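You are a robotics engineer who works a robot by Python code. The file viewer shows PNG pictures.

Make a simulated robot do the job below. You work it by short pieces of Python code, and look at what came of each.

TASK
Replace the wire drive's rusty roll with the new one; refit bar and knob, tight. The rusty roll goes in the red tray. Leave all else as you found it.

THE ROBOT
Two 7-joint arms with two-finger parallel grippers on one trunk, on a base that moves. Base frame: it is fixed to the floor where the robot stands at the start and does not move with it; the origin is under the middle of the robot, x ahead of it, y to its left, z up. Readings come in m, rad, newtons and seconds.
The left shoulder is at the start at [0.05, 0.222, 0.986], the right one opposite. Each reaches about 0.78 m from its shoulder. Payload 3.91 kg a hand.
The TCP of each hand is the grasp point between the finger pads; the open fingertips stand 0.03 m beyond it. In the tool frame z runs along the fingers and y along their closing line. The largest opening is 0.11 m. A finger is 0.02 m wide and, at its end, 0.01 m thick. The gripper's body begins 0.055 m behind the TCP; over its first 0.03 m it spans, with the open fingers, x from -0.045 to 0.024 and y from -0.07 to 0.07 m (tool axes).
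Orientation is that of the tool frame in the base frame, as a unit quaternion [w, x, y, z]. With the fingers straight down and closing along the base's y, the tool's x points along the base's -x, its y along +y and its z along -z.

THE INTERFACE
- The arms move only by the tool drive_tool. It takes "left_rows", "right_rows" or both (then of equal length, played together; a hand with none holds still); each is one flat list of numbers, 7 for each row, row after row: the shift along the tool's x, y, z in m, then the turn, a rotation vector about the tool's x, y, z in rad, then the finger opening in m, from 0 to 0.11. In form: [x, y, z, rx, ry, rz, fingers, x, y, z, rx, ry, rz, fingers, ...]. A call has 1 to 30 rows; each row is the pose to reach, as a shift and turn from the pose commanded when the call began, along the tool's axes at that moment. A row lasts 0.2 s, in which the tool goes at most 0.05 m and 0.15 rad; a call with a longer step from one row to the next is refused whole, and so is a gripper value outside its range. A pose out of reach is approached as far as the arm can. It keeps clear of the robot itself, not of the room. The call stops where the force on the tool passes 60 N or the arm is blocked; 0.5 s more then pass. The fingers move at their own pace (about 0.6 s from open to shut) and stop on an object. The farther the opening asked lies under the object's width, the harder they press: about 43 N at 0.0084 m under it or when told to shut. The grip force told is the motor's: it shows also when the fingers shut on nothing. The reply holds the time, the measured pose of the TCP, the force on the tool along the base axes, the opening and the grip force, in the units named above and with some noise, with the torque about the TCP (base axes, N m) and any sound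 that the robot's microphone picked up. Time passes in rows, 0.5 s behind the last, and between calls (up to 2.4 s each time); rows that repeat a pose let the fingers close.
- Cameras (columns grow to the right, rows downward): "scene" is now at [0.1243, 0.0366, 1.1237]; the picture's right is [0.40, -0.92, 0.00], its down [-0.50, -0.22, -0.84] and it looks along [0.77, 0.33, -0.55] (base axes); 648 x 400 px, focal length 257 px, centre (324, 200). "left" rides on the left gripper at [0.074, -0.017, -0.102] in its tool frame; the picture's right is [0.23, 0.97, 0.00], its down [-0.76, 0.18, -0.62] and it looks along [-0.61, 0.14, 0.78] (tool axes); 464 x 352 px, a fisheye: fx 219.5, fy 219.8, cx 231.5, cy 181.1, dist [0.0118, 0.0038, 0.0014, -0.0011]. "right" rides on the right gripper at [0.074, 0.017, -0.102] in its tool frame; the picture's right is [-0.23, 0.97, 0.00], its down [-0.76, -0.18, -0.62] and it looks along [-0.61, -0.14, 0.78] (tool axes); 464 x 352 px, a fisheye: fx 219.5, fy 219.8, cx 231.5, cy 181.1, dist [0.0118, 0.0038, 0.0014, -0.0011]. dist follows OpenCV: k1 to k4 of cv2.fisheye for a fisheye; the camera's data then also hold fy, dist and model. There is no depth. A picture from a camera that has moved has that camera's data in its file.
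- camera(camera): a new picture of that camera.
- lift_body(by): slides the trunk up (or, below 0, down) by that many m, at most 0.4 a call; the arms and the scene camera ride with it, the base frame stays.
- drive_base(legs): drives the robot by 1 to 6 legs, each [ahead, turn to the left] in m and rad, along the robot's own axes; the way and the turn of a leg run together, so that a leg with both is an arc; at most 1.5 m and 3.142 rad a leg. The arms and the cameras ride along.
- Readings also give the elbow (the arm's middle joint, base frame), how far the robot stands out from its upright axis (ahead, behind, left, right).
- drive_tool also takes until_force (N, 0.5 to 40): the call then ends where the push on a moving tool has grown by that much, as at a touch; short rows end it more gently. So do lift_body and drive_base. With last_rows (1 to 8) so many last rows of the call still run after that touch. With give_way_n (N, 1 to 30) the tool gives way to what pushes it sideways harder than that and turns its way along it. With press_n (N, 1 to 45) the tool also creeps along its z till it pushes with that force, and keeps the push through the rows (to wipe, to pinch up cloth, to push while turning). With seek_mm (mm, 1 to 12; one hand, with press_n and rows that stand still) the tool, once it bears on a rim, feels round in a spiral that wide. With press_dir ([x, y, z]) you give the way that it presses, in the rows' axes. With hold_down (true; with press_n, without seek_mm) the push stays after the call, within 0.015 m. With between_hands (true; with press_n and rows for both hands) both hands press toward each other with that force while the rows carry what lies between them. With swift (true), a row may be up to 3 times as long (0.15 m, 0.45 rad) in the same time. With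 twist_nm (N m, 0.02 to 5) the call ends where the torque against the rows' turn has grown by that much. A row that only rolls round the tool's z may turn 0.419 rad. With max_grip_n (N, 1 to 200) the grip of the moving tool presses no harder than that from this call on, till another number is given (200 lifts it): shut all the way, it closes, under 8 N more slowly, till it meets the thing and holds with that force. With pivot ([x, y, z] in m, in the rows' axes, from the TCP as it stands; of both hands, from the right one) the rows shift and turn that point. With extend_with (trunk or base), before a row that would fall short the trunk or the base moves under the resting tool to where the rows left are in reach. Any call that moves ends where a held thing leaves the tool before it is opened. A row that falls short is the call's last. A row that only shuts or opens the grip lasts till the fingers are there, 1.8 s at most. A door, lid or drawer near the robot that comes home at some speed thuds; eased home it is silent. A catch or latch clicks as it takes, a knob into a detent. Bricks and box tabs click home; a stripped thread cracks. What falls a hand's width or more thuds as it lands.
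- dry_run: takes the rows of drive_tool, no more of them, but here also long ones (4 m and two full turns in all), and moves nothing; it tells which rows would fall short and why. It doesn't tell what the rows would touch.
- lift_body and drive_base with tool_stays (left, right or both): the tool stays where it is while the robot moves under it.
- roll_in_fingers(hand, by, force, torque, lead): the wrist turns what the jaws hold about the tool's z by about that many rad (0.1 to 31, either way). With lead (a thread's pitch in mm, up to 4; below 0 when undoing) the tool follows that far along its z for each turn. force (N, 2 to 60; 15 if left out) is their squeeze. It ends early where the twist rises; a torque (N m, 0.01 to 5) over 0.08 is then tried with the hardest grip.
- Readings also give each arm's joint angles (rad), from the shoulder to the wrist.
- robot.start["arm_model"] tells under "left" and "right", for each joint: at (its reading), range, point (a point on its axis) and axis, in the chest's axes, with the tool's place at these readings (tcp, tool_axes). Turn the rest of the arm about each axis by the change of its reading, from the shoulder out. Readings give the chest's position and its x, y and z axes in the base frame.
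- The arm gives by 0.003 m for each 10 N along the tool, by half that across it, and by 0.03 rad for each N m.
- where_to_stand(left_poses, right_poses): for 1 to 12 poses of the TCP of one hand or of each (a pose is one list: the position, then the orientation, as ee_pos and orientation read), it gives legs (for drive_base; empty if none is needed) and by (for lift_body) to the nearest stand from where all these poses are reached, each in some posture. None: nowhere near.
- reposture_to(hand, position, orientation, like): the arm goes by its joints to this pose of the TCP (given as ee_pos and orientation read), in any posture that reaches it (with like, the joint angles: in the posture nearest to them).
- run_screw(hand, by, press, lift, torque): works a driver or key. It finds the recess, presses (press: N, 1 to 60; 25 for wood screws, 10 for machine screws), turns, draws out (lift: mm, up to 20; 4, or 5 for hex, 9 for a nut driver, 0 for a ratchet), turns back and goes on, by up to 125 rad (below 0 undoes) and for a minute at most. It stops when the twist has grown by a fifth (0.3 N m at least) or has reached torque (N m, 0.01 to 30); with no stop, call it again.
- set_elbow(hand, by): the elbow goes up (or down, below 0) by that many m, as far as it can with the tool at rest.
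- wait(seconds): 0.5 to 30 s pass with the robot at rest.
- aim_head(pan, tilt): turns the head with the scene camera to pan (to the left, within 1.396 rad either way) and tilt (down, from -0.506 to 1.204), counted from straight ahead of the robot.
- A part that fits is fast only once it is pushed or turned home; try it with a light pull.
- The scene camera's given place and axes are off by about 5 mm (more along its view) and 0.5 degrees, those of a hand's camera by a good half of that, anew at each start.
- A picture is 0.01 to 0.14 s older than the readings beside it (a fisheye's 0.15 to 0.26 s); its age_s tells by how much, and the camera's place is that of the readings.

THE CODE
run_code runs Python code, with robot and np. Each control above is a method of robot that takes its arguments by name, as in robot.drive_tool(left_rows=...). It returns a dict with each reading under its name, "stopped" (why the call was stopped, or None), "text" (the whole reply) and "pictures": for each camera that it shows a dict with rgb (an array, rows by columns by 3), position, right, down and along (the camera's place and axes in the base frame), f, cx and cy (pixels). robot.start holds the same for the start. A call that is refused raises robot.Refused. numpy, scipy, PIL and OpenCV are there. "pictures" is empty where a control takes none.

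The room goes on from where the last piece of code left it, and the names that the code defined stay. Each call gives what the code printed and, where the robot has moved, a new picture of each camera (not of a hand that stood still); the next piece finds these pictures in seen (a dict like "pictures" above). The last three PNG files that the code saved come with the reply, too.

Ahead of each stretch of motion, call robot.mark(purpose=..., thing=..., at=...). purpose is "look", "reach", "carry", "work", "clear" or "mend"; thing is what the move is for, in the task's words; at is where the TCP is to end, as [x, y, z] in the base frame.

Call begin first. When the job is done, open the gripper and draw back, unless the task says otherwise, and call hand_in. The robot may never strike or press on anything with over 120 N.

Request:
begin()

```text
The code runs in /workdir/runs/start0.
time: 0.0
left_ee_pos: [0.3725, 0.1555, 1.0584]
left_orientation: [0.0, 0.0, 1.0, -0.001]
left_wrist_force: [-0.7, 0.5, 0.0]
left_wrist_torque: [0.01, -0.01, 0.0]
left_opening: 0.1101
left_grip_force: 0.0
left_joint angles: [2.114, 0.653, -1.379, 1.677, -1.04, 2.011, -1.953]
left_elbow: [0.2611, 0.3876, 1.1146]
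right_ee_pos: [0.3129, -0.1374, 1.0972]
right_orientation: [0.0, 0.0, 1.0, 0.0]
right_wrist_force: [0.7, -0.4, -0.4]
right_wrist_torque: [0.01, -0.01, 0.02]
right_opening: 0.11
right_grip_force: 0.1
right_joint angles: [2.281, 0.627, -1.382, 1.735, -0.84, 2.011, -1.806]
right_elbow: [0.2412, -0.3789, 1.151]
trunk travel left (down, up): [-0.228, 0.255]
robot x, y, heading: [0.0002, 0.002, 0.003]
stands out: [0.417, 0.293, 0.454, 0.446]
chest position: [-0.0003, 0.0006, 0.9865]
chest axes: [[1.0, 0.0, 0.0], [0.0, 1.0, 0.0], [0.0, 0.0, 1.0]]
head pan, tilt: [0.41, 0.581]
at 0 s; pictures: scene, right, left
```

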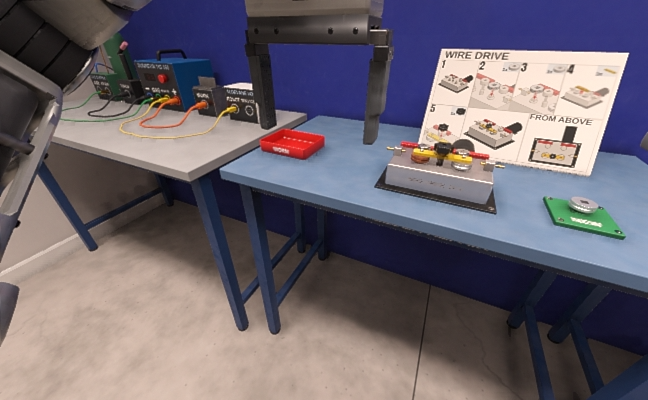

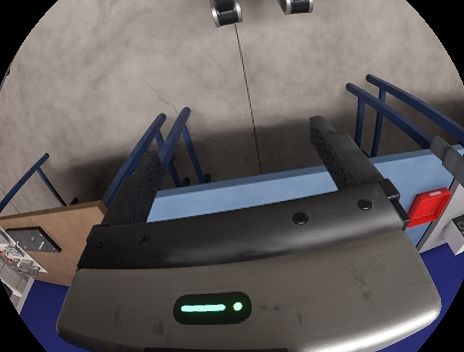

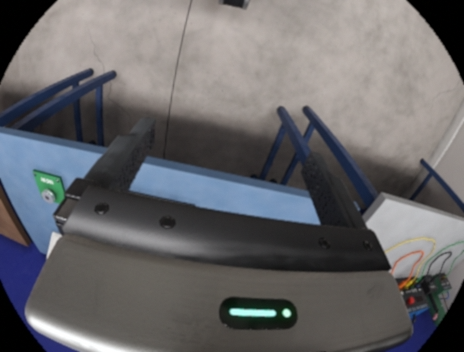

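```python
from PIL import Image
import cv2, json
print(robot.start.keys())
p=robot.start['pictures']['scene']
print({k:v for k,v in p.items() if k!='rgb'})
def crop(p,box,s,name):
    im=Image.fromarray(np.asarray(p['rgb']).astype(np.uint8)).crop(box)
    im=im.resize((int(im.width*s),int(im.height*s)),Image.LANCZOS); im.save(name)
crop(p,(410,40,640,185),5,'a.png')
crop(p,(365,125,515,225),7,'b.png')
crop(p,(530,180,640,250),7,'c.png')
print(robot.start['arm_model'])
```

```text
dict_keys(['stopped', 'text', 'time', 'left_ee_pos', 'left_orientation', 'left_wrist_force', 'left_wrist_torque', 'left_opening', 'left_grip_force', 'left_joint angles', 'left_elbow', 'right_ee_pos', 'right_orientation', 'right_wrist_force', 'right_wrist_torque', 'right_opening', 'right_grip_force', 'right_joint angles', 'right_elbow', 'trunk travel left (down, up)', 'robot x, y, heading', 'stands out', 'chest position', 'chest axes', 'head pan, tilt', 'pictures', 'arm_model'])
{'position': array([0.1243, 0.0366, 1.1237]), 'right': array([ 0.3986, -0.9171,  0.    ]), 'down': array([-0.5038, -0.219 , -0.8356]), 'along': array([ 0.7663,  0.3331, -0.5493]), 'f': 256.6, 'cx': 324.0, 'cy': 200.0, 'age_s': 0.029}
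{'left': {'at': [2.11412, 0.6531, -1.37864, 1.67656, -1.03969, 2.00992, -1.9525], 'range': [[-1.15192, 2.96706], [-0.40143, 2.56563], [-2.56563, 2.56563], [0.03491, 2.51327], [-2.86234, 2.86234], [-2.00713, 2.00713], [-3.00197, 3.00197]], 'point': [[0.05, 0.1578, 0.0], [0.05, 0.2222, 0.0], [0.1107, 0.2765, 0.0367], [0.2606, 0.3875, 0.1316], [0.3061, 0.3206, 0.18], [0.3722, 0.1562, 0.2634], [0.3722, 0.1561, 0.2084]], 'axis': [[0.0, -1.0, 0.0], [-0.517, 0.0, 0.856], [-0.6798, -0.6076, -0.4106], [0.6068, -0.1516, -0.7803], [-0.3377, 0.8394, -0.4258], [0.9277, 0.3732, -0.0001], [-0.0002, 0.0007, 1.0]], 'slides': [False, False, False, False, False, False, False], 'tcp': [0.3722, 0.156, 0.0734], 'tool_axes': [[-1.0, -0.0007, -0.0002], [-0.0007, 1.0, -0.0007], [0.0002, -0.0007, -1.0]]}, 'right': {'at': [2.28097, 0.62727, -1.383, 1.73416, -0.83881, 2.00992, -1.80624], 'range': [[-1.15192, 2.96706], [-0.40143, 2.56563], [-2.56563, 2.56563], [0.03491, 2.51327], [-2.86234, 2.86234], [-2.00713, 2.00713], [-3.00197, 3.00197]], 'point': [[0.05, -0.1578, 0.0], [0.05, -0.2222, 0.0], [0.1048, -0.2746, 0.0471], [0.239, -0.381, 0.1674], [0.2716, -0.3089, 0.2187], [0.313, -0.1365, 0.3019], [0.313, -0.1365, 0.2469]], 'axis': [[0.0, -1.0, 0.0], [0.652, 0.0, -0.7582], [0.6139, -0.587, 0.5278], [-0.7236, -0.1511, 0.6735], [0.2115, 0.8803, 0.4247], [-0.9723, 0.2335, 0.0002], [-0.0003, -0.0004, -1.0]], 'slides': [False, False, False, False, False, False, False], 'tcp': [0.313, -0.1366, 0.1119], 'tool_axes': [[-1.0, 0.0003, 0.0003], [0.0003, 1.0, -0.0004], [-0.0003, -0.0004, -1.0]]}}
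at 0 s; pictures: a.png, b.png, c.png
```

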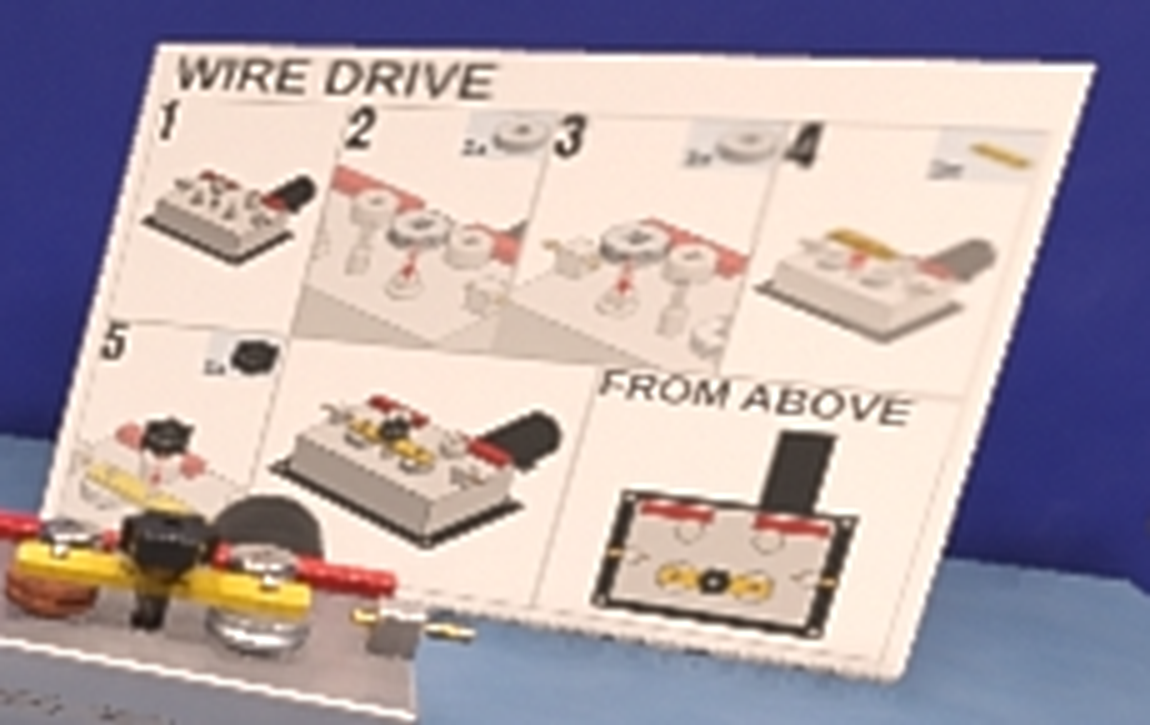

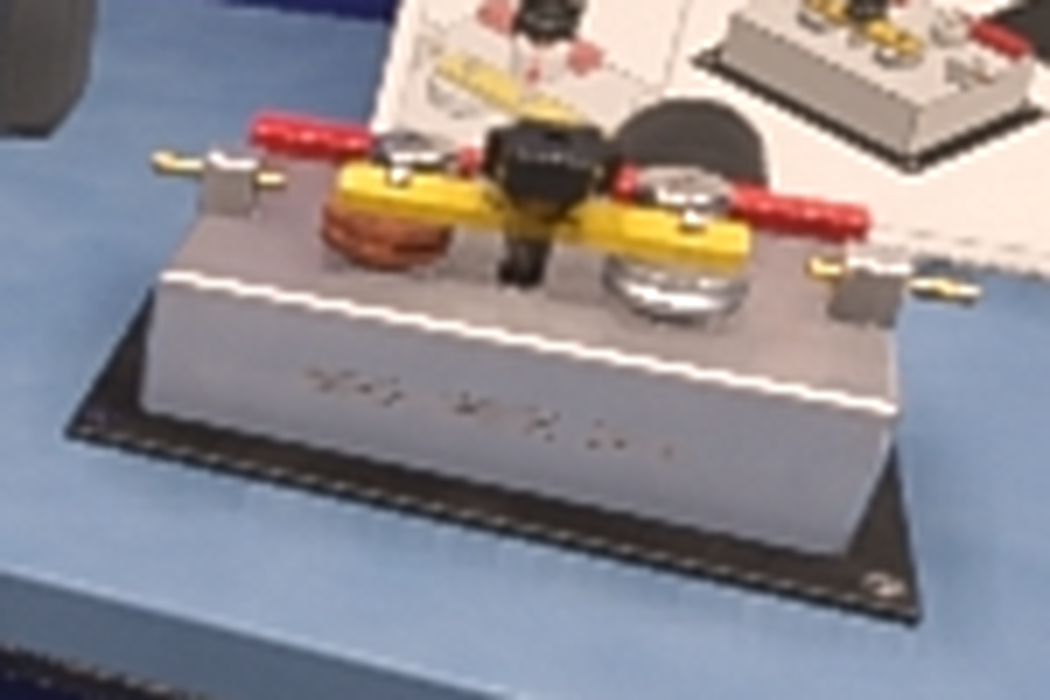

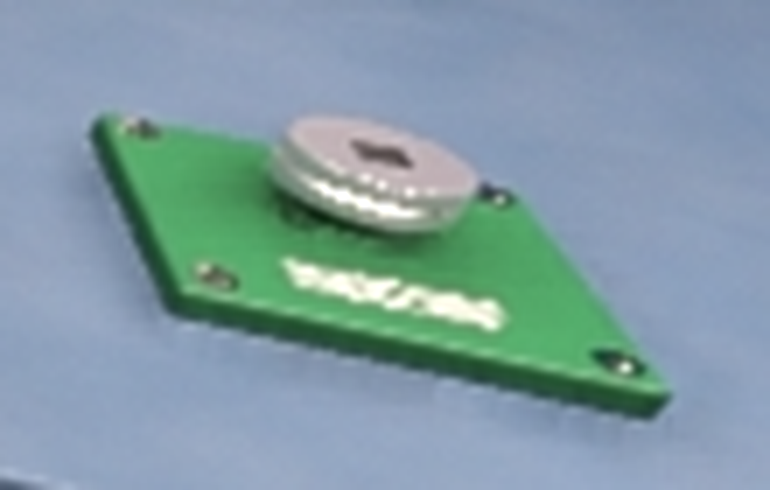

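```python
from scipy.spatial.transform import Rotation as Rot
np.set_printoptions(precision=4,suppress=True)
def ray(p,u,v):
    if 'dist' in p and p.get('dist') is not None:
        K=np.array([[p['f'],0,p['cx']],[0,p.get('fy',p['f']),p['cy']],[0,0,1.]])
        x,y=cv2.fisheye.undistortPoints(np.array([[[u,v]]],float),K,np.array(p['dist'],float))[0,0]
    else:
        x=(u-p['cx'])/p['f']; y=(v-p['cy'])/p['f']
    d=np.array(p['right'])*x+np.array(p['down'])*y+np.array(p['along'])
    return np.array(p['position'],float),d/np.linalg.norm(d)
def onz(p,u,v,z):
    o,d=ray(p,u,v); return o+d*(z-o[2])/d[2]
def proj(p,X):
    X=np.atleast_2d(np.array(X,float))-np.array(p['position'])
    c=np.stack([X@np.array(p['right']),X@np.array(p['down']),X@np.array(p['along'])],1)
    if p.get('dist') is not None:
        r=np.hypot(c[:,0],c[:,1]); th=np.arctan2(r,c[:,2]); k=p['dist']
        td=th*(1+k[0]*th**2+k[1]*th**4+k[2]*th**6+k[3]*th**8)
        return np.stack([p['cx']+p['f']*td*c[:,0]/r,p['cy']+p.get('fy',p['f'])*td*c[:,1]/r],1)
    return np.stack([p['cx']+p['f']*c[:,0]/c[:,2],p['cy']+p['f']*c[:,1]/c[:,2]],1)
def tri(obs):
    A=np.zeros((3,3));b=np.zeros(3)
    for p,u,v in obs:
        o,d=ray(p,u,v);M=np.eye(3)-np.outer(d,d);A+=M;b+=M@o
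    X=np.linalg.solve(A,b)
    return X,[np.round(proj(p,X)[0]-[u,v],1) for p,u,v in obs]
S0=robot.start['pictures']['scene'];L0=robot.start['pictures']['left'];R0=robot.start['pictures']['right']
print({k:v for k,v in L0.items() if k!='rgb'})
print('foot',onz(S0,274,333,0))
print('new roll',tri([(S0,584.5,202),(L0,48,196)]))
print('tray',tri([(S0,292,143),(R0,427,208)]))
for z in (0.7,0.75,0.8,0.85):
    print(z,onz(S0,221,169,z),onz(S0,647,280,z),onz(S0,375,187,z),onz(S0,496,213,z),onz(S0,292,148,z),onz(S0,584,213,z))
crop(L0,(0,140,120,240),8,'a.png');crop(R0,(380,160,464,250),8,'b.png');crop(S0,(245,115,345,175),9,'c.png')
```

```text
{'position': array([0.2991, 0.138 , 1.1614]), 'right': array([-0.2284,  0.9736,  0.0005]), 'down': array([0.7602, 0.1781, 0.6248]), 'along': array([ 0.6083,  0.1431, -0.7807]), 'f': 219.5, 'cx': 231.5, 'cy': 181.1, 'fy': 219.8, 'dist': array([ 0.0118,  0.0038,  0.0014, -0.0011]), 'model': 'fisheye', 'age_s': 0.212}
foot [0.6133 0.4922 0.    ]
new roll (array([ 0.7067, -0.2613,  0.8439]), [array([-1.6,  0.9]), array([-0.8,  0.6])])
tray (array([0.7948, 0.4381, 0.8293]), [array([0., 0.]), array([ 0., -0.])])
0.7 [0.7548 0.7243 0.7   ] [ 0.7056 -0.4288  0.7   ] [0.8523 0.1719 0.7   ] [ 0.8462 -0.173   0.7   ] [1.0372 0.5851 0.7   ] [ 0.944  -0.3983  0.7   ]
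0.75 [0.6804 0.6431 0.75  ] [ 0.637  -0.3739  0.75  ] [0.7664 0.156  0.75  ] [ 0.761  -0.1483  0.75  ] [0.9295 0.5203 0.75  ] [ 0.8473 -0.347   0.75  ]
0.8 [0.606 0.562 0.8  ] [ 0.5684 -0.319   0.8   ] [0.6805 0.14   0.8   ] [ 0.6758 -0.1236  0.8   ] [0.8218 0.4556 0.8   ] [ 0.7506 -0.2956  0.8   ]
0.85 [0.5316 0.4808 0.85  ] [ 0.4998 -0.2641  0.85  ] [0.5946 0.124  0.85  ] [ 0.5906 -0.0988  0.85  ] [0.714  0.3909 0.85  ] [ 0.6538 -0.2443  0.85  ]
at 0 s; pictures: a.png, b.png, c.png
```

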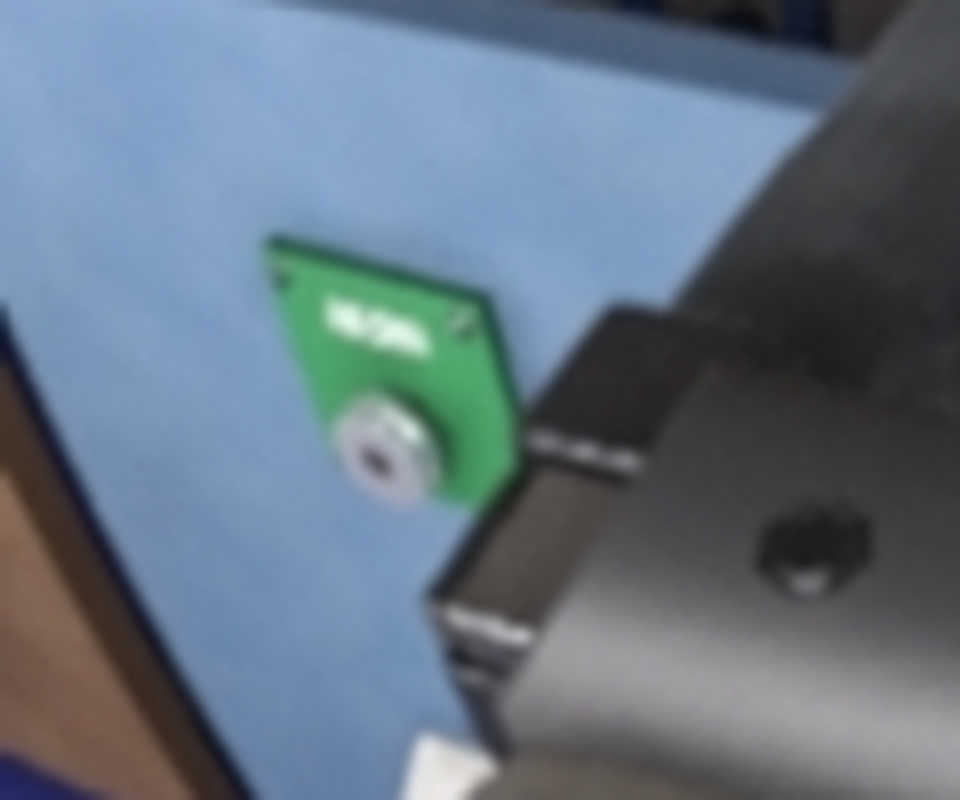

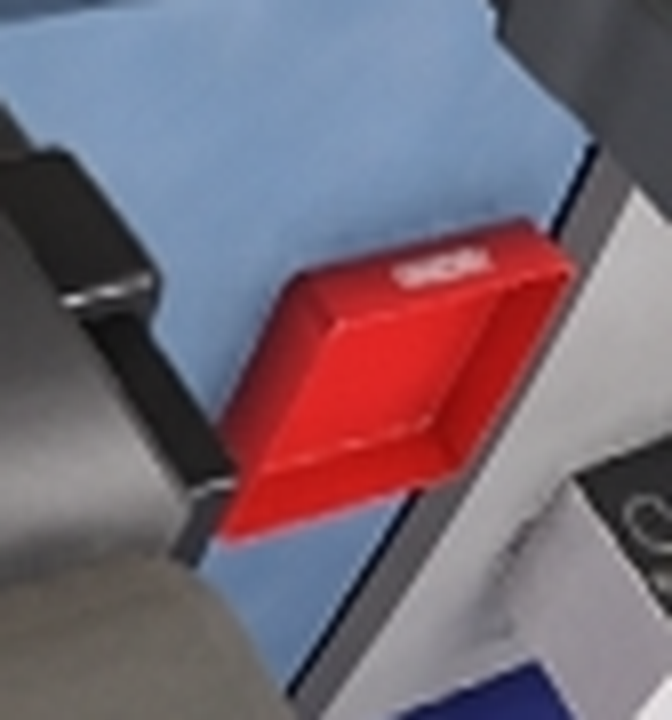

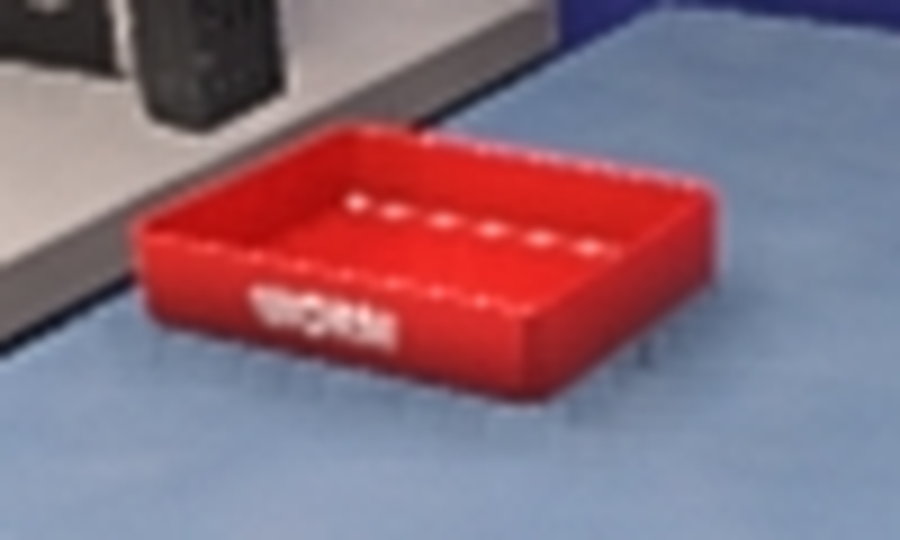

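```python
# corners seen twice
print(tri([(S0,530+668/7-.5,180+395/7-.5),(L0,264/8-.5,140+245/8-.5)]))
print(tri([(S0,530+172/7-.5,180+295/7-.5),(L0,480/8-.5,140+302/8-.5)]))
print(tri([(S0,245+135/9-.5,115+232/9-.5),(R0,380+575/8-.5,160+266/8-.5)]))
print(tri([(S0,245+528/9-.5,115+312/9-.5),(R0,380+330/8-.5,160+325/8-.5)]))
print(tri([(S0,245+716/9-.5,115+186/9-.5),(R0,380+220/8-.5,160+546/8-.5)]))
print('wheels',onz(R0,227,25,0.03),onz(R0,298,12,0.03),onz(L0,235,7,0.03))
AM=robot.start['arm_model']
def fk(h,q):
    m=AM[h];R=np.eye(3);t=np.zeros(3);pts=[]
    for i in range(7):
        a=np.array(m['axis'][i]);a=a/np.linalg.norm(a);pt=np.array(m['point'][i])
        pts.append(R@pt+t)
        Ri=Rot.from_rotvec(a*(q[i]-m['at'][i])).as_matrix()
        t=R@(pt-Ri@pt)+t;R=R@Ri
    return R@np.array(m['tcp'])+t,R@np.array(m['tool_axes']).T,pts
def Rdown(yaw): return Rot.from_euler('z',yaw).as_matrix()@np.diag([-1.,1,-1])
def q_of(R):
    x,y,z,w=Rot.from_matrix(R).as_quat();return [w,x,y,z]
def R_of(q): return Rot.from_quat([q[1],q[2],q[3],q[0]]).as_matrix()
P=lambda p,yaw:[float(v) for v in list(p)+q_of(Rdown(yaw))]
r=robot.where_to_stand(left_poses=[P([.78,.43,.86],0),P([.70,.045,.93],0),P([.70,.0,.95],-1.57),P([.71,-.265,.86],-.6),P([.71,-.265,.98],-.6)],right_poses=[P([.70,.0,.96],0),P([.70,0,1.03],0)])
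print(r)
```

```text
(array([ 0.6444, -0.3084,  0.8245]), [array([-0.9,  0.5]), array([-0.4,  0.3])])
(array([ 0.6434, -0.2071,  0.8261]), [array([-0.,  0.]), array([-0.,  0.])])
(array([0.7159, 0.501 , 0.8561]), [array([-0.1, -0.2]), array([-0.1, -0.1])])
(array([0.7113, 0.3533, 0.8521]), [array([0.2, 0.5]), array([0.4, 0.3])])
(array([0.8402, 0.3474, 0.8524]), [array([0.1, 0.1]), array([0.1, 0.1])])
wheels [ 0.1977 -0.1314  0.03  ] [0.1885 0.2291 0.03  ] [0.1734 0.1257 0.03  ]
{'stopped': None, 'text': 'legs: [[0.0, -0.197], [0.3824, 0.0], [0.0, -0.065]]\nby: 0.2', 'legs': [[0.0, -0.197], [0.3824, 0.0], [0.0, -0.065]], 'by': 0.2, 'pictures': {}}
at 0 s; pictures: scene
```

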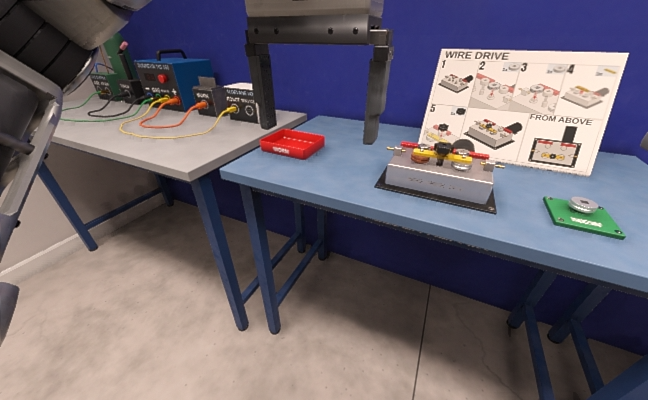

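```python
from scipy.optimize import least_squares, minimize
def ikm(h,p,R,base,zc,q0=None):
    Rb=Rot.from_euler('z',base[2]).as_matrix()
    pc=Rb.T@(np.array(p)-[base[0],base[1],zc]);Rc=Rb.T@R
    rg=np.array(AM[h]['range'])
    q0=np.array(AM[h]['at']) if q0 is None else q0
    def res(q):
        a,B,_=fk(h,q)
        m=np.minimum(q-rg[:,0],rg[:,1]-q)
        return np.r_[(a-pc)*100,Rot.from_matrix(Rc.T@B).as_rotvec()*20,0.1*np.exp(-m*3)]
    s=least_squares(res,np.clip(q0,rg[:,0]+.05,rg[:,1]-.05),bounds=(rg[:,0],rg[:,1]),max_nfev=80)
    return np.linalg.norm(s.fun[:3])*10,s.x
for base,zc in (([.28,0,0],1.15),([.30,-.09,-.1],1.15),([.33,-.10,-.12],1.13)):
    print(base,zc)
    for h,p,yaw in (('left',[.76,.41,.86],0),('left',[.70,.045,.93],0),('left',[.70,0,.95],-1.57),('left',[.70,0,.95],1.57),('left',[.71,-.26,.87],-.6),('right',[.71,-.26,.87],0),('right',[.70,.045,.93],0),('right',[.70,0,.96],0),('right',[.70,0,1.03],0)):
        e,q=ikm(h,p,Rdown(yaw),base,zc);print('  ',h,p,yaw,round(e,1),q.round(2))
```

```text
[0.28, 0, 0] 1.15
   left [0.76, 0.41, 0.86] 0 0.0 [ 1.44  1.07 -1.72  1.36 -1.58  1.3  -2.84]
   left [0.7, 0.045, 0.93] 0 0.0 [ 1.71  0.37 -1.84  1.72 -1.47  1.34 -1.82]
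   left [0.7, 0, 0.95] -1.57 21.7 [ 1.77  0.24 -1.84  1.8  -1.57  1.32 -3.  ]
   left [0.7, 0, 0.95] 1.57 0.0 [ 1.75  0.23 -1.82  1.63 -1.4   1.35 -0.22]
   left [0.71, -0.26, 0.87] -0.6 43.4 [ 1.32 -0.4  -1.57  0.89 -1.83  1.31 -2.44]
   right [0.71, -0.26, 0.87] 0 0.0 [ 1.49  0.98 -1.77  1.81 -1.68  1.33 -2.29]
   right [0.7, 0.045, 0.93] 0 0.0 [ 1.67  0.09 -1.79  1.49 -1.46  1.37 -1.76]
   right [0.7, 0, 0.96] 0 0.0 [ 1.78  0.23 -1.82  1.63 -1.37  1.36 -1.79]
   right [0.7, 0, 1.03] 0 0.0 [ 1.98  0.22 -1.84  1.6  -1.17  1.4  -1.85]
[0.3, -0.09, -0.1] 1.15
   left [0.76, 0.41, 0.86] 0 5.5 [ 1.44  1.36 -1.74  1.36 -1.57  1.26 -3.  ]
   left [0.7, 0.045, 0.93] 0 0.0 [ 1.71  0.84 -1.85  2.05 -1.56  1.38 -1.85]
   left [0.7, 0, 0.95] -1.57 20.2 [ 1.96  0.59 -2.06  2.13 -1.57  1.22 -3.  ]
   left [0.7, 0, 0.95] 1.57 0.0 [ 1.79  0.68 -1.86  1.99 -1.48  1.37 -0.19]
   left [0.71, -0.26, 0.87] -0.6 0.0 [ 1.4  -0.2  -1.67  1.09 -1.69  1.44 -2.33]
   right [0.71, -0.26, 0.87] 0 0.0 [ 1.53  0.62 -1.81  1.79 -1.67  1.32 -2.05]
   right [0.7, 0.045, 0.93] 0 0.0 [ 1.54 -0.33 -1.64  1.1  -1.57  1.5  -1.81]
   right [0.7, 0, 0.96] 0 0.0 [ 1.68 -0.17 -1.7   1.31 -1.43  1.46 -1.78]
   right [0.7, 0, 1.03] 0 0.0 [ 1.89 -0.17 -1.71  1.28 -1.22  1.49 -1.82]
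[0.33, -0.1, -0.12] 1.13
   left [0.76, 0.41, 0.86] 0 5.4 [ 1.76  1.51 -2.04  1.49 -1.57  1.29 -3.  ]
   left [0.7, 0.045, 0.93] 0 0.0 [ 1.79  0.94 -1.86  2.2  -1.53  1.41 -1.78]
   left [0.7, 0, 0.95] -1.57 17.1 [ 1.75  0.73 -1.73  2.22 -1.57  1.5  -3.  ]
   left [0.7, 0, 0.95] 1.57 0.0 [ 1.87  0.77 -1.87  2.14 -1.44  1.38 -0.12]
   left [0.71, -0.26, 0.87] -0.6 0.0 [ 1.49 -0.12 -1.71  1.32 -1.62  1.43 -2.17]
   right [0.71, -0.26, 0.87] 0 0.0 [ 1.59  0.61 -1.83  1.92 -1.64  1.33 -1.95]
   right [0.7, 0.045, 0.93] 0 0.0 [ 1.6  -0.36 -1.63  1.18 -1.52  1.51 -1.72]
   right [0.7, 0, 0.96] 0 0.0 [ 1.74 -0.2  -1.68  1.38 -1.38  1.46 -1.7 ]
   right [0.7, 0, 1.03] 0 0.0 [ 1.96 -0.21 -1.68  1.33 -1.16  1.49 -1.76]
at 0 s; pictures: none, as the robot has not moved
```

```python
print(onz(R0,163,116,0),onz(R0,186,110,0),onz(R0,349,87,0),onz(L0,91,73,0),onz(L0,114,74,0),onz(L0,281,109,0))
def arcs(legs):
    x=y=h=0
    for s,t in legs:
        for i in range(200):
            h+=t/400;x+=s/200*np.cos(h);y+=s/200*np.sin(h);h+=t/400
    return x,y,h
print(arcs([[.155,-.42],[.155,.32]]))
```

```text
[ 0.5973 -0.6207  0.    ] [ 0.6006 -0.4732  0.    ] [0.6398 0.499  0.    ] [ 0.614  -0.6177  0.    ] [ 0.6109 -0.46    0.    ] [0.6384 0.5027 0.    ]
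(np.float64(0.29963522616665883), np.float64(-0.07175201686536065), -0.09999999999999454)
at 0 s; pictures: none, as the robot has not moved
```

```python
robot.mark(purpose="reach",thing="wire drive",at=[0.60,-0.24,1.10])
r=robot.drive_base(legs=[[.155,-.42],[.155,.32]]);print(r['text'])
robot.mark(purpose="look",thing="wire drive",at=[0.60,-0.24,1.10])
r=robot.aim_head(pan=0.2,tilt=0.85);print(r['head pan, tilt'])
S1=robot.camera(camera='scene')['pictures']['scene']
```

```text
time: 2.9
left_ee_pos: [0.6889, 0.0406, 1.0592]
left_orientation: [-0.001, 0.054, 0.999, -0.001]
left_wrist_force: [-0.8, -0.5, -1.3]
left_wrist_torque: [0.01, 0.0, 0.0]
left_opening: 0.1101
left_grip_force: 0.2
left_joint angles: [2.114, 0.653, -1.377, 1.677, -1.04, 2.011, -1.951]
left_elbow: [0.6048, 0.2866, 1.1163]
right_ee_pos: [0.5982, -0.2441, 1.0981]
right_orientation: [0.0, 0.054, 0.999, 0.0]
right_wrist_force: [0.7, -0.3, 0.4]
right_wrist_torque: [0.02, 0.0, -0.05]
right_opening: 0.11
right_grip_force: 0.1
right_joint angles: [2.279, 0.627, -1.381, 1.735, -0.838, 2.011, -1.805]
right_elbow: [0.4994, -0.4795, 1.1522]
trunk travel left (down, up): [-0.228, 0.255]
robot x, y, heading: [0.3012, -0.0754, -0.105]
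stands out: [0.417, 0.293, 0.454, 0.446]
chest position: [0.3025, -0.074, 0.9854]
chest axes: [[0.9942, -0.1074, -0.0001], [0.1074, 0.9942, -0.0002], [0.0001, 0.0001, 1.0]]
head pan, tilt: [0.41, 0.581]
[0.201, 0.852]
at 4 s; pictures: scene, right, left
```

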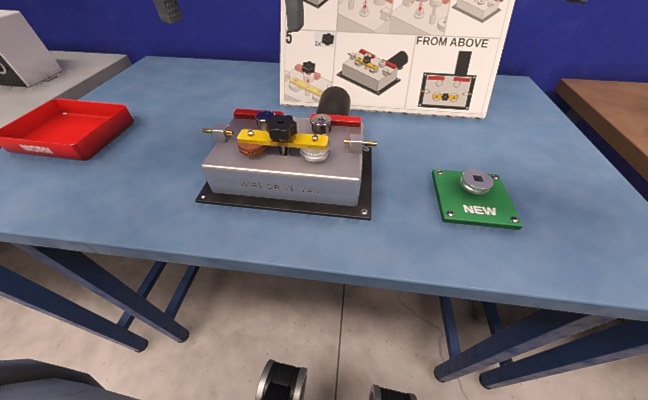

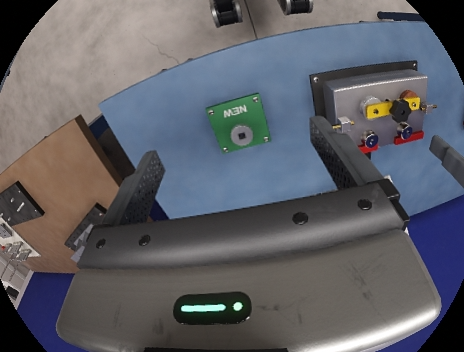

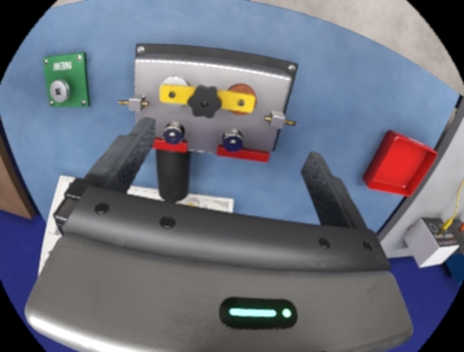

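```python
def snap(cam,n=6):
    ps=[robot.camera(camera=cam)['pictures'][cam] for i in range(n)]
    p=dict(ps[0])
    p['rgb']=np.mean([np.asarray(q['rgb'],float) for q in ps],0)
    for k in ('position','right','down','along'): p[k]=np.mean([q[k] for q in ps],0)
    p['sd']=np.std([q['position'] for q in ps],0)
    return p
def zoom(p,box,s,name=None,pts=None,gam=1.0,lines=None):
    x0,y0,x1,y1=box
    a=np.asarray(p['rgb'],np.float32)[y0:y1,x0:x1]
    a=cv2.resize(a,None,fx=s,fy=s,interpolation=cv2.INTER_CUBIC)
    a=(255*(np.clip(a,0,255)/255)**gam).astype(np.uint8).copy()
    st=10 if (x1-x0)>50 else 5
    for x in range((x0//st+1)*st,x1,st):
        X=int((x-x0+.5)*s);cv2.line(a,(X,0),(X,8),(255,255,0),1);cv2.putText(a,str(x),(X-12,20),0,.4,(255,255,0),1)
    for y in range((y0//st+1)*st,y1,st):
        Y=int((y-y0+.5)*s);cv2.line(a,(0,Y),(8,Y),(255,255,0),1);cv2.putText(a,str(y),(10,Y+4),0,.4,(255,255,0),1)
    T=lambda u,v:(int(round((u-x0+.5)*s-.5)),int(round((v-y0+.5)*s-.5)))
    if pts is not None:
        for u,v in pts: cv2.circle(a,T(u,v),2,(255,0,255),-1)
    if lines is not None:
        for l in lines: cv2.polylines(a,[np.array([T(u,v) for u,v in l],np.int32)],False,(0,255,0),1,cv2.LINE_AA)
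    if name: Image.fromarray(a).save(name)
    return a
S1=snap('scene');L1=snap('left');R1=snap('right')
print(S1['position'],S1['sd'],L1['sd'],R1['sd'])
print(robot.camera(camera='scene').keys())
zoom(S1,(220,95,350,180),9,'a.png',gam=.7);zoom(L1,(145,60,285,170),8,'b.png',gam=.7);zoom(R1,(345,75,440,160),10,'c.png',gam=.7);
```

```text
[ 0.4233 -0.0709  1.1004] [0. 0. 0.] [0. 0. 0.] [0. 0. 0.]
dict_keys(['stopped', 'text', 'taken', 'pictures'])
at 4 s; pictures: a.png, b.png, c.png
```

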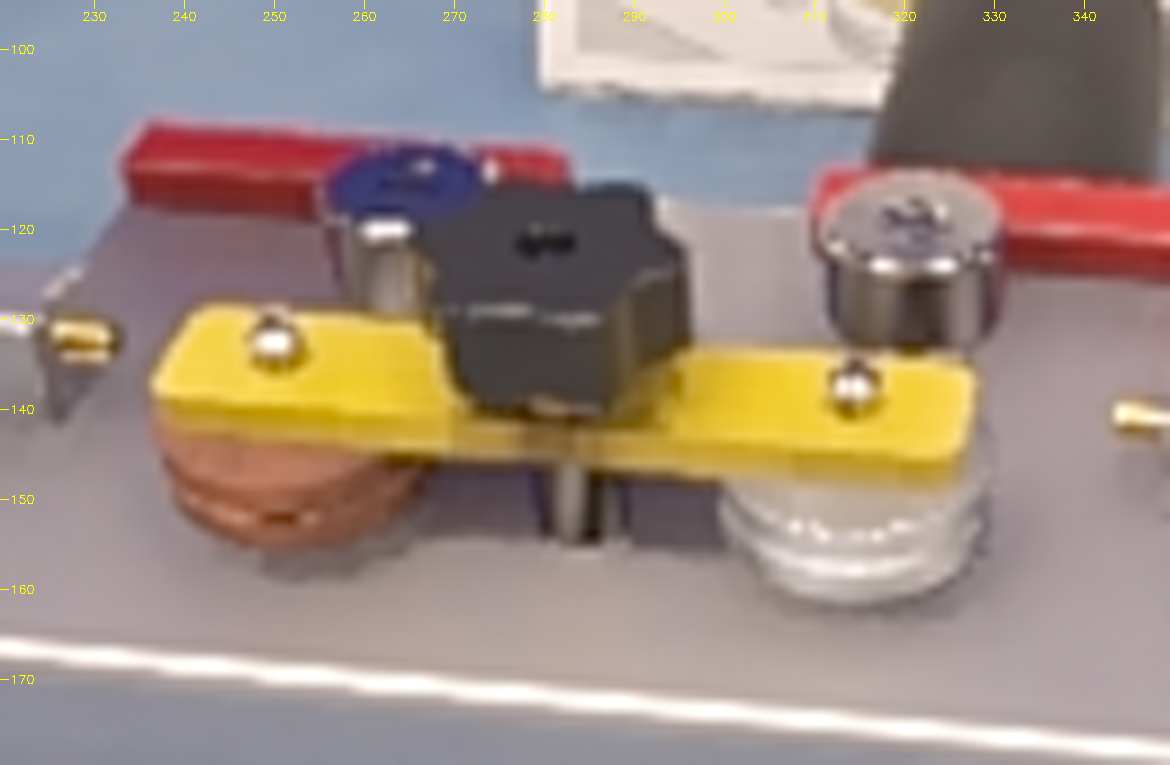

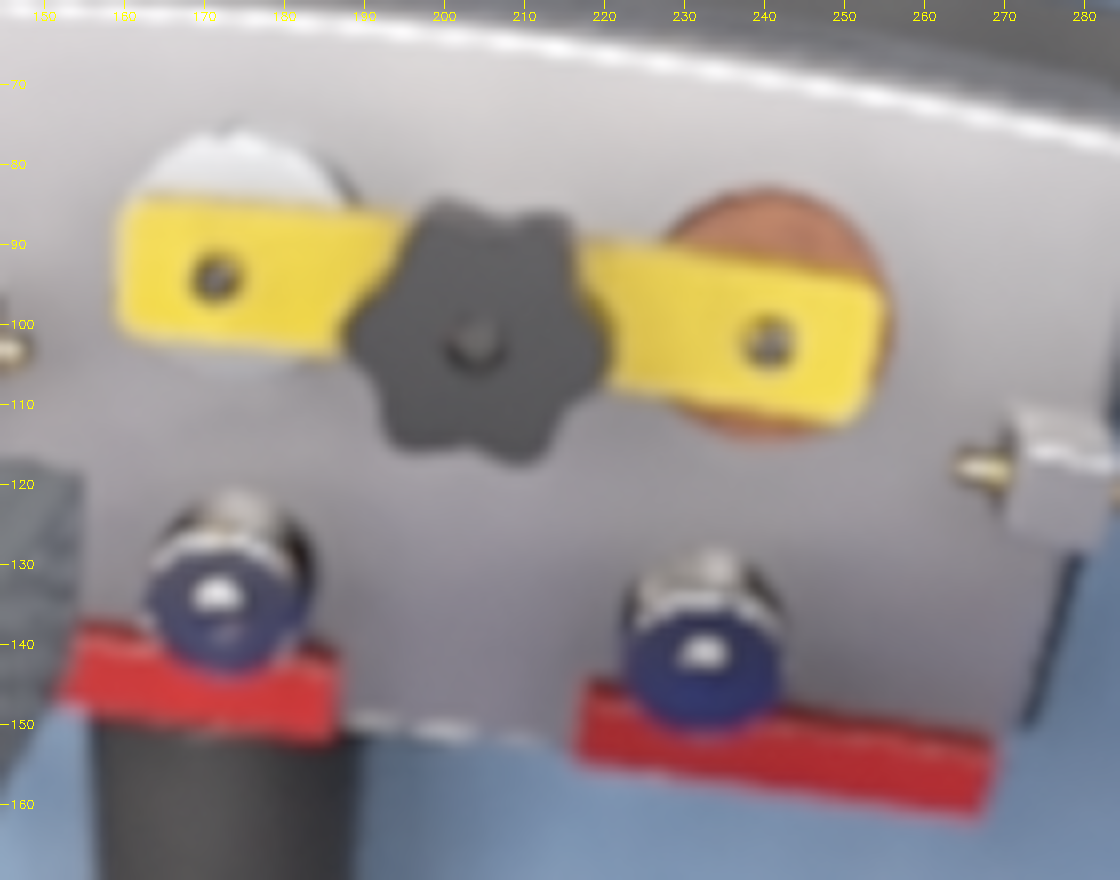

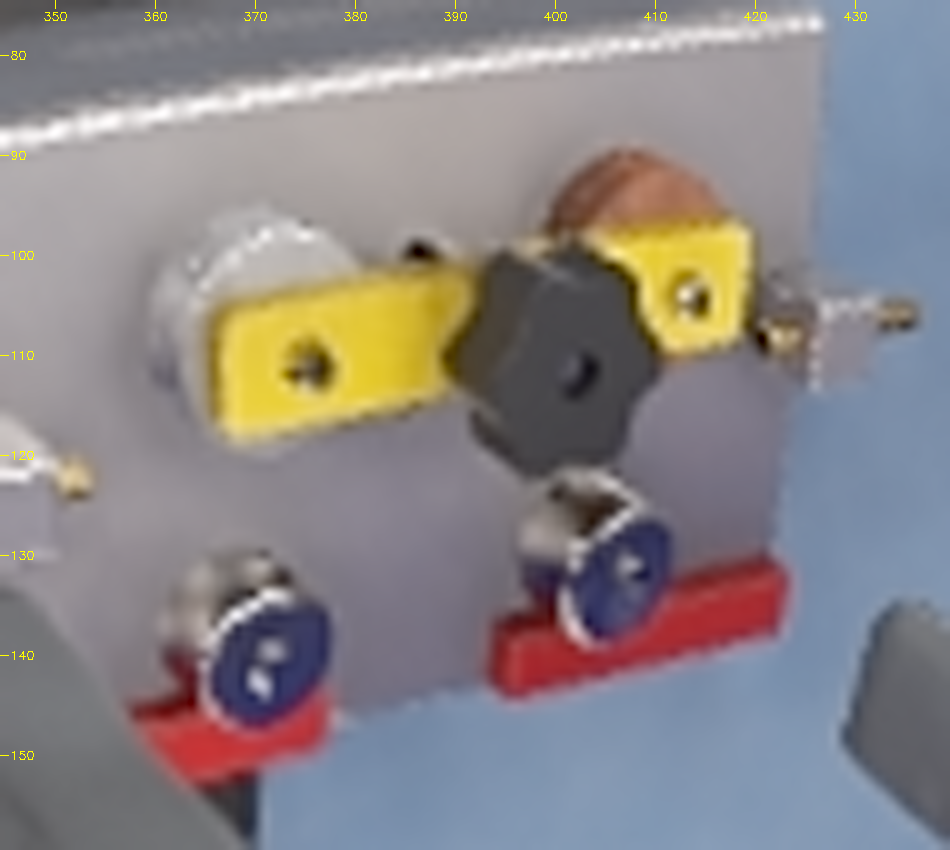

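```python
print('pinL',tri([(S1,249.8,132.5),(L1,240.5,102.3),(R1,413.5,104.2)]))
print('pinR',tri([(S1,314.4,137.5),(L1,171.5,94.3),(R1,375.5,111)]))
print('knob',tri([(S1,280.2,121.3),(L1,203.8,102.5),(R1,402,111.5)]))
base=[.302,-.075,-.107]
for zc in (.985,1.08):
    print(zc)
    for h,p,yaw in (('left',[.76,.40,.86],0.3),('left',[.69,.045,.92],0),('left',[.69,0,.93],1.57),('left',[.70,-.26,.86],-.3),('left',[.70,-.26,.97],-.3),('right',[.70,-.26,.86],0),('right',[.69,.045,.92],0),('right',[.69,0,.95],0),('right',[.69,0,1.0],0)):
        e,q=ikm(h,p,Rdown(yaw),base,zc);print('  ',h,p,yaw,round(e,1),q.round(2))
zoom(S1,(275,0,505,120),5,'a.png');zoom(S1,(425,155,530,235),10,'b.png');zoom(R1,(200,85,280,160),12,'c.png');
```

```text
pinL (array([0.6969, 0.0517, 0.9079]), [array([-0.2,  0.6]), array([-0.6,  0.1]), array([0.3, 0.2])])
pinR (array([ 0.6944, -0.032 ,  0.9071]), [array([-0.8,  0.8]), array([-0.9, -0.1]), array([0.3, 0.6])])
knob (array([0.6953, 0.0095, 0.9269]), [array([-0.7,  1.1]), array([-1.1, -0.2]), array([0.5, 0.7])])
0.985
   left [0.76, 0.4, 0.86] 0.3 0.0 [ 2.04  1.38 -1.92  1.43 -1.5   1.7  -2.7 ]
   left [0.69, 0.045, 0.92] 0 0.0 [ 2.22  0.76 -1.91  1.99 -1.1   1.51 -1.9 ]
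   left [0.69, 0, 0.93] 1.57 0.0 [ 2.23  0.61 -1.89  1.91 -1.05  1.48 -0.27]
   left [0.7, -0.26, 0.86] -0.3 0.0 [ 1.83 -0.24 -1.69  1.1  -1.26  1.53 -2.02]
   left [0.7, -0.26, 0.97] -0.3 0.0 [ 2.11 -0.29 -1.73  0.9  -0.98  1.65 -2.15]
   right [0.7, -0.26, 0.86] 0 0.0 [ 2.    0.67 -1.89  1.87 -1.26  1.44 -2.12]
   right [0.69, 0.045, 0.92] 0 0.0 [ 2.02 -0.29 -1.67  1.13 -1.08  1.56 -1.86]
   right [0.69, 0, 0.95] 0 0.0 [ 2.14 -0.14 -1.73  1.27 -0.96  1.53 -1.9 ]
   right [0.69, 0, 1.0] 0 0.0 [ 2.26 -0.17 -1.75  1.15 -0.84  1.61 -1.98]
1.08
   left [0.76, 0.4, 0.86] 0.3 0.0 [ 1.59  1.41 -1.69  1.45 -1.56  1.47 -2.69]
   left [0.69, 0.045, 0.92] 0 0.0 [ 1.93  0.8  -1.88  2.08 -1.38  1.41 -1.81]
   left [0.69, 0, 0.93] 1.57 0.0 [ 1.95  0.64 -1.87  2.01 -1.32  1.39 -0.16]
   left [0.7, -0.26, 0.86] -0.3 0.0 [ 1.56 -0.23 -1.67  1.13 -1.53  1.48 -1.98]
   left [0.7, -0.26, 0.97] -0.3 0.0 [ 1.87 -0.24 -1.7   1.09 -1.22  1.54 -2.03]
   right [0.7, -0.26, 0.86] 0 0.0 [ 1.71  0.68 -1.85  1.89 -1.52  1.36 -2.06]
   right [0.69, 0.045, 0.92] 0 0.0 [ 1.74 -0.27 -1.66  1.23 -1.37  1.5  -1.77]
   right [0.69, 0, 0.95] 0 0.0 [ 1.88 -0.12 -1.72  1.39 -1.23  1.45 -1.78]
   right [0.69, 0, 1.0] 0 0.0 [ 2.02 -0.13 -1.72  1.34 -1.09  1.49 -1.84]
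at 4 s; pictures: a.png, b.png, c.png
```

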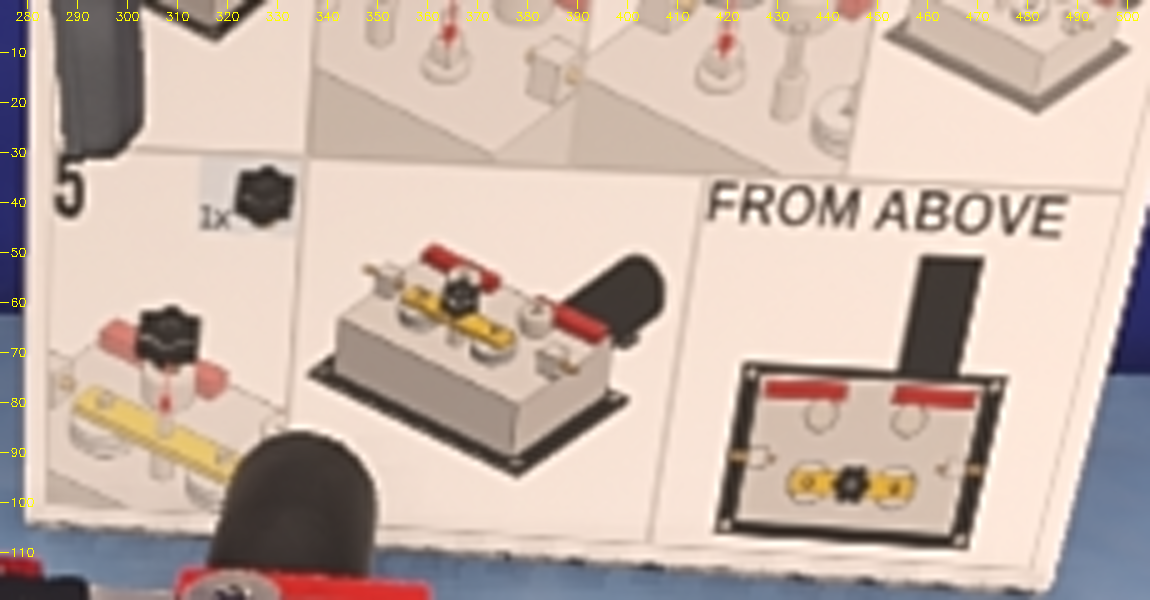

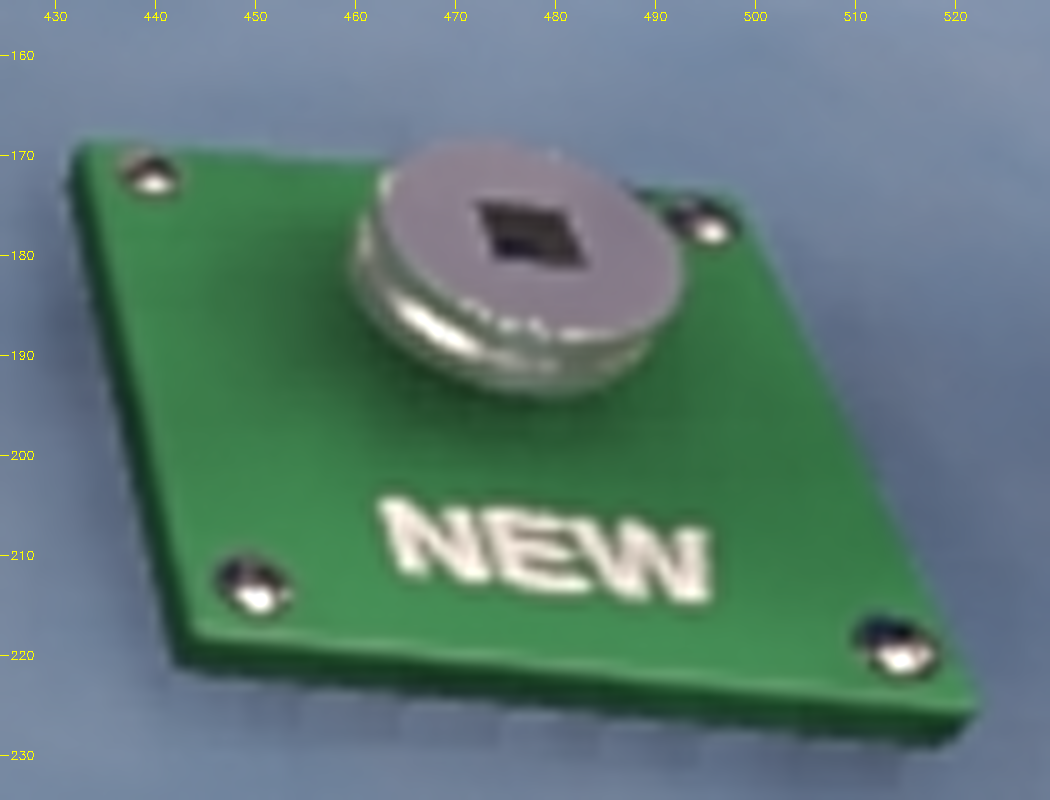

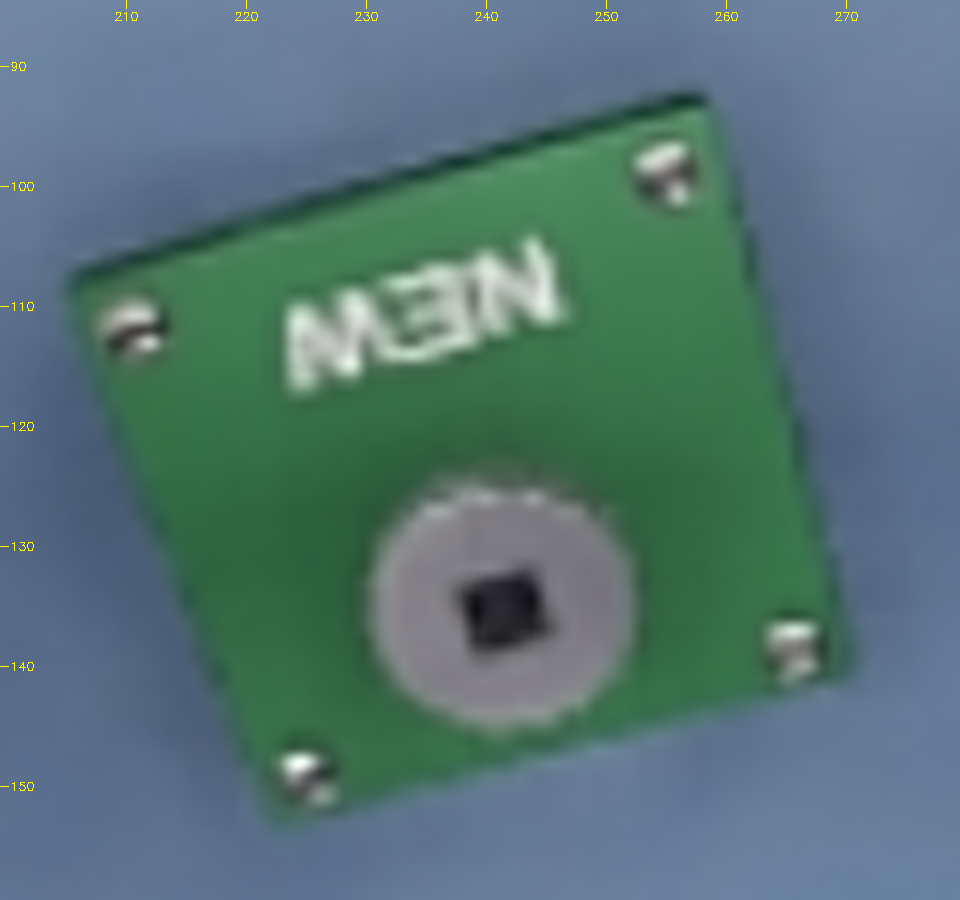

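```python
def ortho(p,c,half,res=0.0001,name=None,gam=1.0,grid=0.005,hy=None):
    hy=hy or half
    n=int(2*half/res);m=int(2*hy/res)
    xs=c[0]+half-(np.arange(n)+.5)*res; ys=c[1]+hy-(np.arange(m)+.5)*res
    X,Y=np.meshgrid(xs,ys,indexing='ij')
    uv=proj(p,np.stack([X.ravel(),Y.ravel(),np.full(X.size,c[2])],1)).astype(np.float32)
    a=cv2.remap(np.asarray(p['rgb'],np.float32),uv[:,0].reshape(n,m),uv[:,1].reshape(n,m),cv2.INTER_CUBIC)
    a=(255*(np.clip(a,0,255)/255)**gam).astype(np.uint8).copy()
    if grid:
        for i in range(-int(half/grid),int(half/grid)+1):
            for j in range(-int(hy/grid),int(hy/grid)+1):
                cv2.circle(a,(int(m/2+j*grid/res),int(n/2+i*grid/res)),3 if i==0 and j==0 else 1,(0,255,0),-1)
    if name: Image.fromarray(a).save(name)
    return a
for uv in ((187,101.5),(221,104),(195.5,115.5),(210.5,117.5)):
    d=onz(L1,*uv,.927)-onz(L1,203.8,102.5,.927);print(d,np.linalg.norm(d),np.degrees(np.arctan2(d[1],d[0])))
ortho(L1,onz(L1,203.8,102.5,.927),.03,name='a.png',gam=.7,hy=.06)
zoom(L1,(35,45,105,115),12,'b.png')
a=[zoom(S1,(190,185,220,215),12),zoom(S1,(350,197,380,227),12),zoom(L1,(126,34,156,64),12)]
b=[zoom(L1,(277,53,307,83),12),zoom(R1,(302,64,332,94),12),zoom(R1,(398,49,428,79),12)]
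Image.fromarray(np.vstack([np.hstack(a),np.hstack(b)])).save('c.png')
```

```text
[ 0.0004 -0.0188  0.    ] 0.018848313618741983 -88.8405180043762
[-0.0002  0.0191  0.    ] 0.019090677525395332 90.50990215903983
[ 0.0165 -0.0085  0.    ] 0.0185717849035815 -27.110274668389934
[0.0173 0.0088 0.    ] 0.0194683918394005 26.986996206478103
at 4 s; pictures: a.png, b.png, c.png
```

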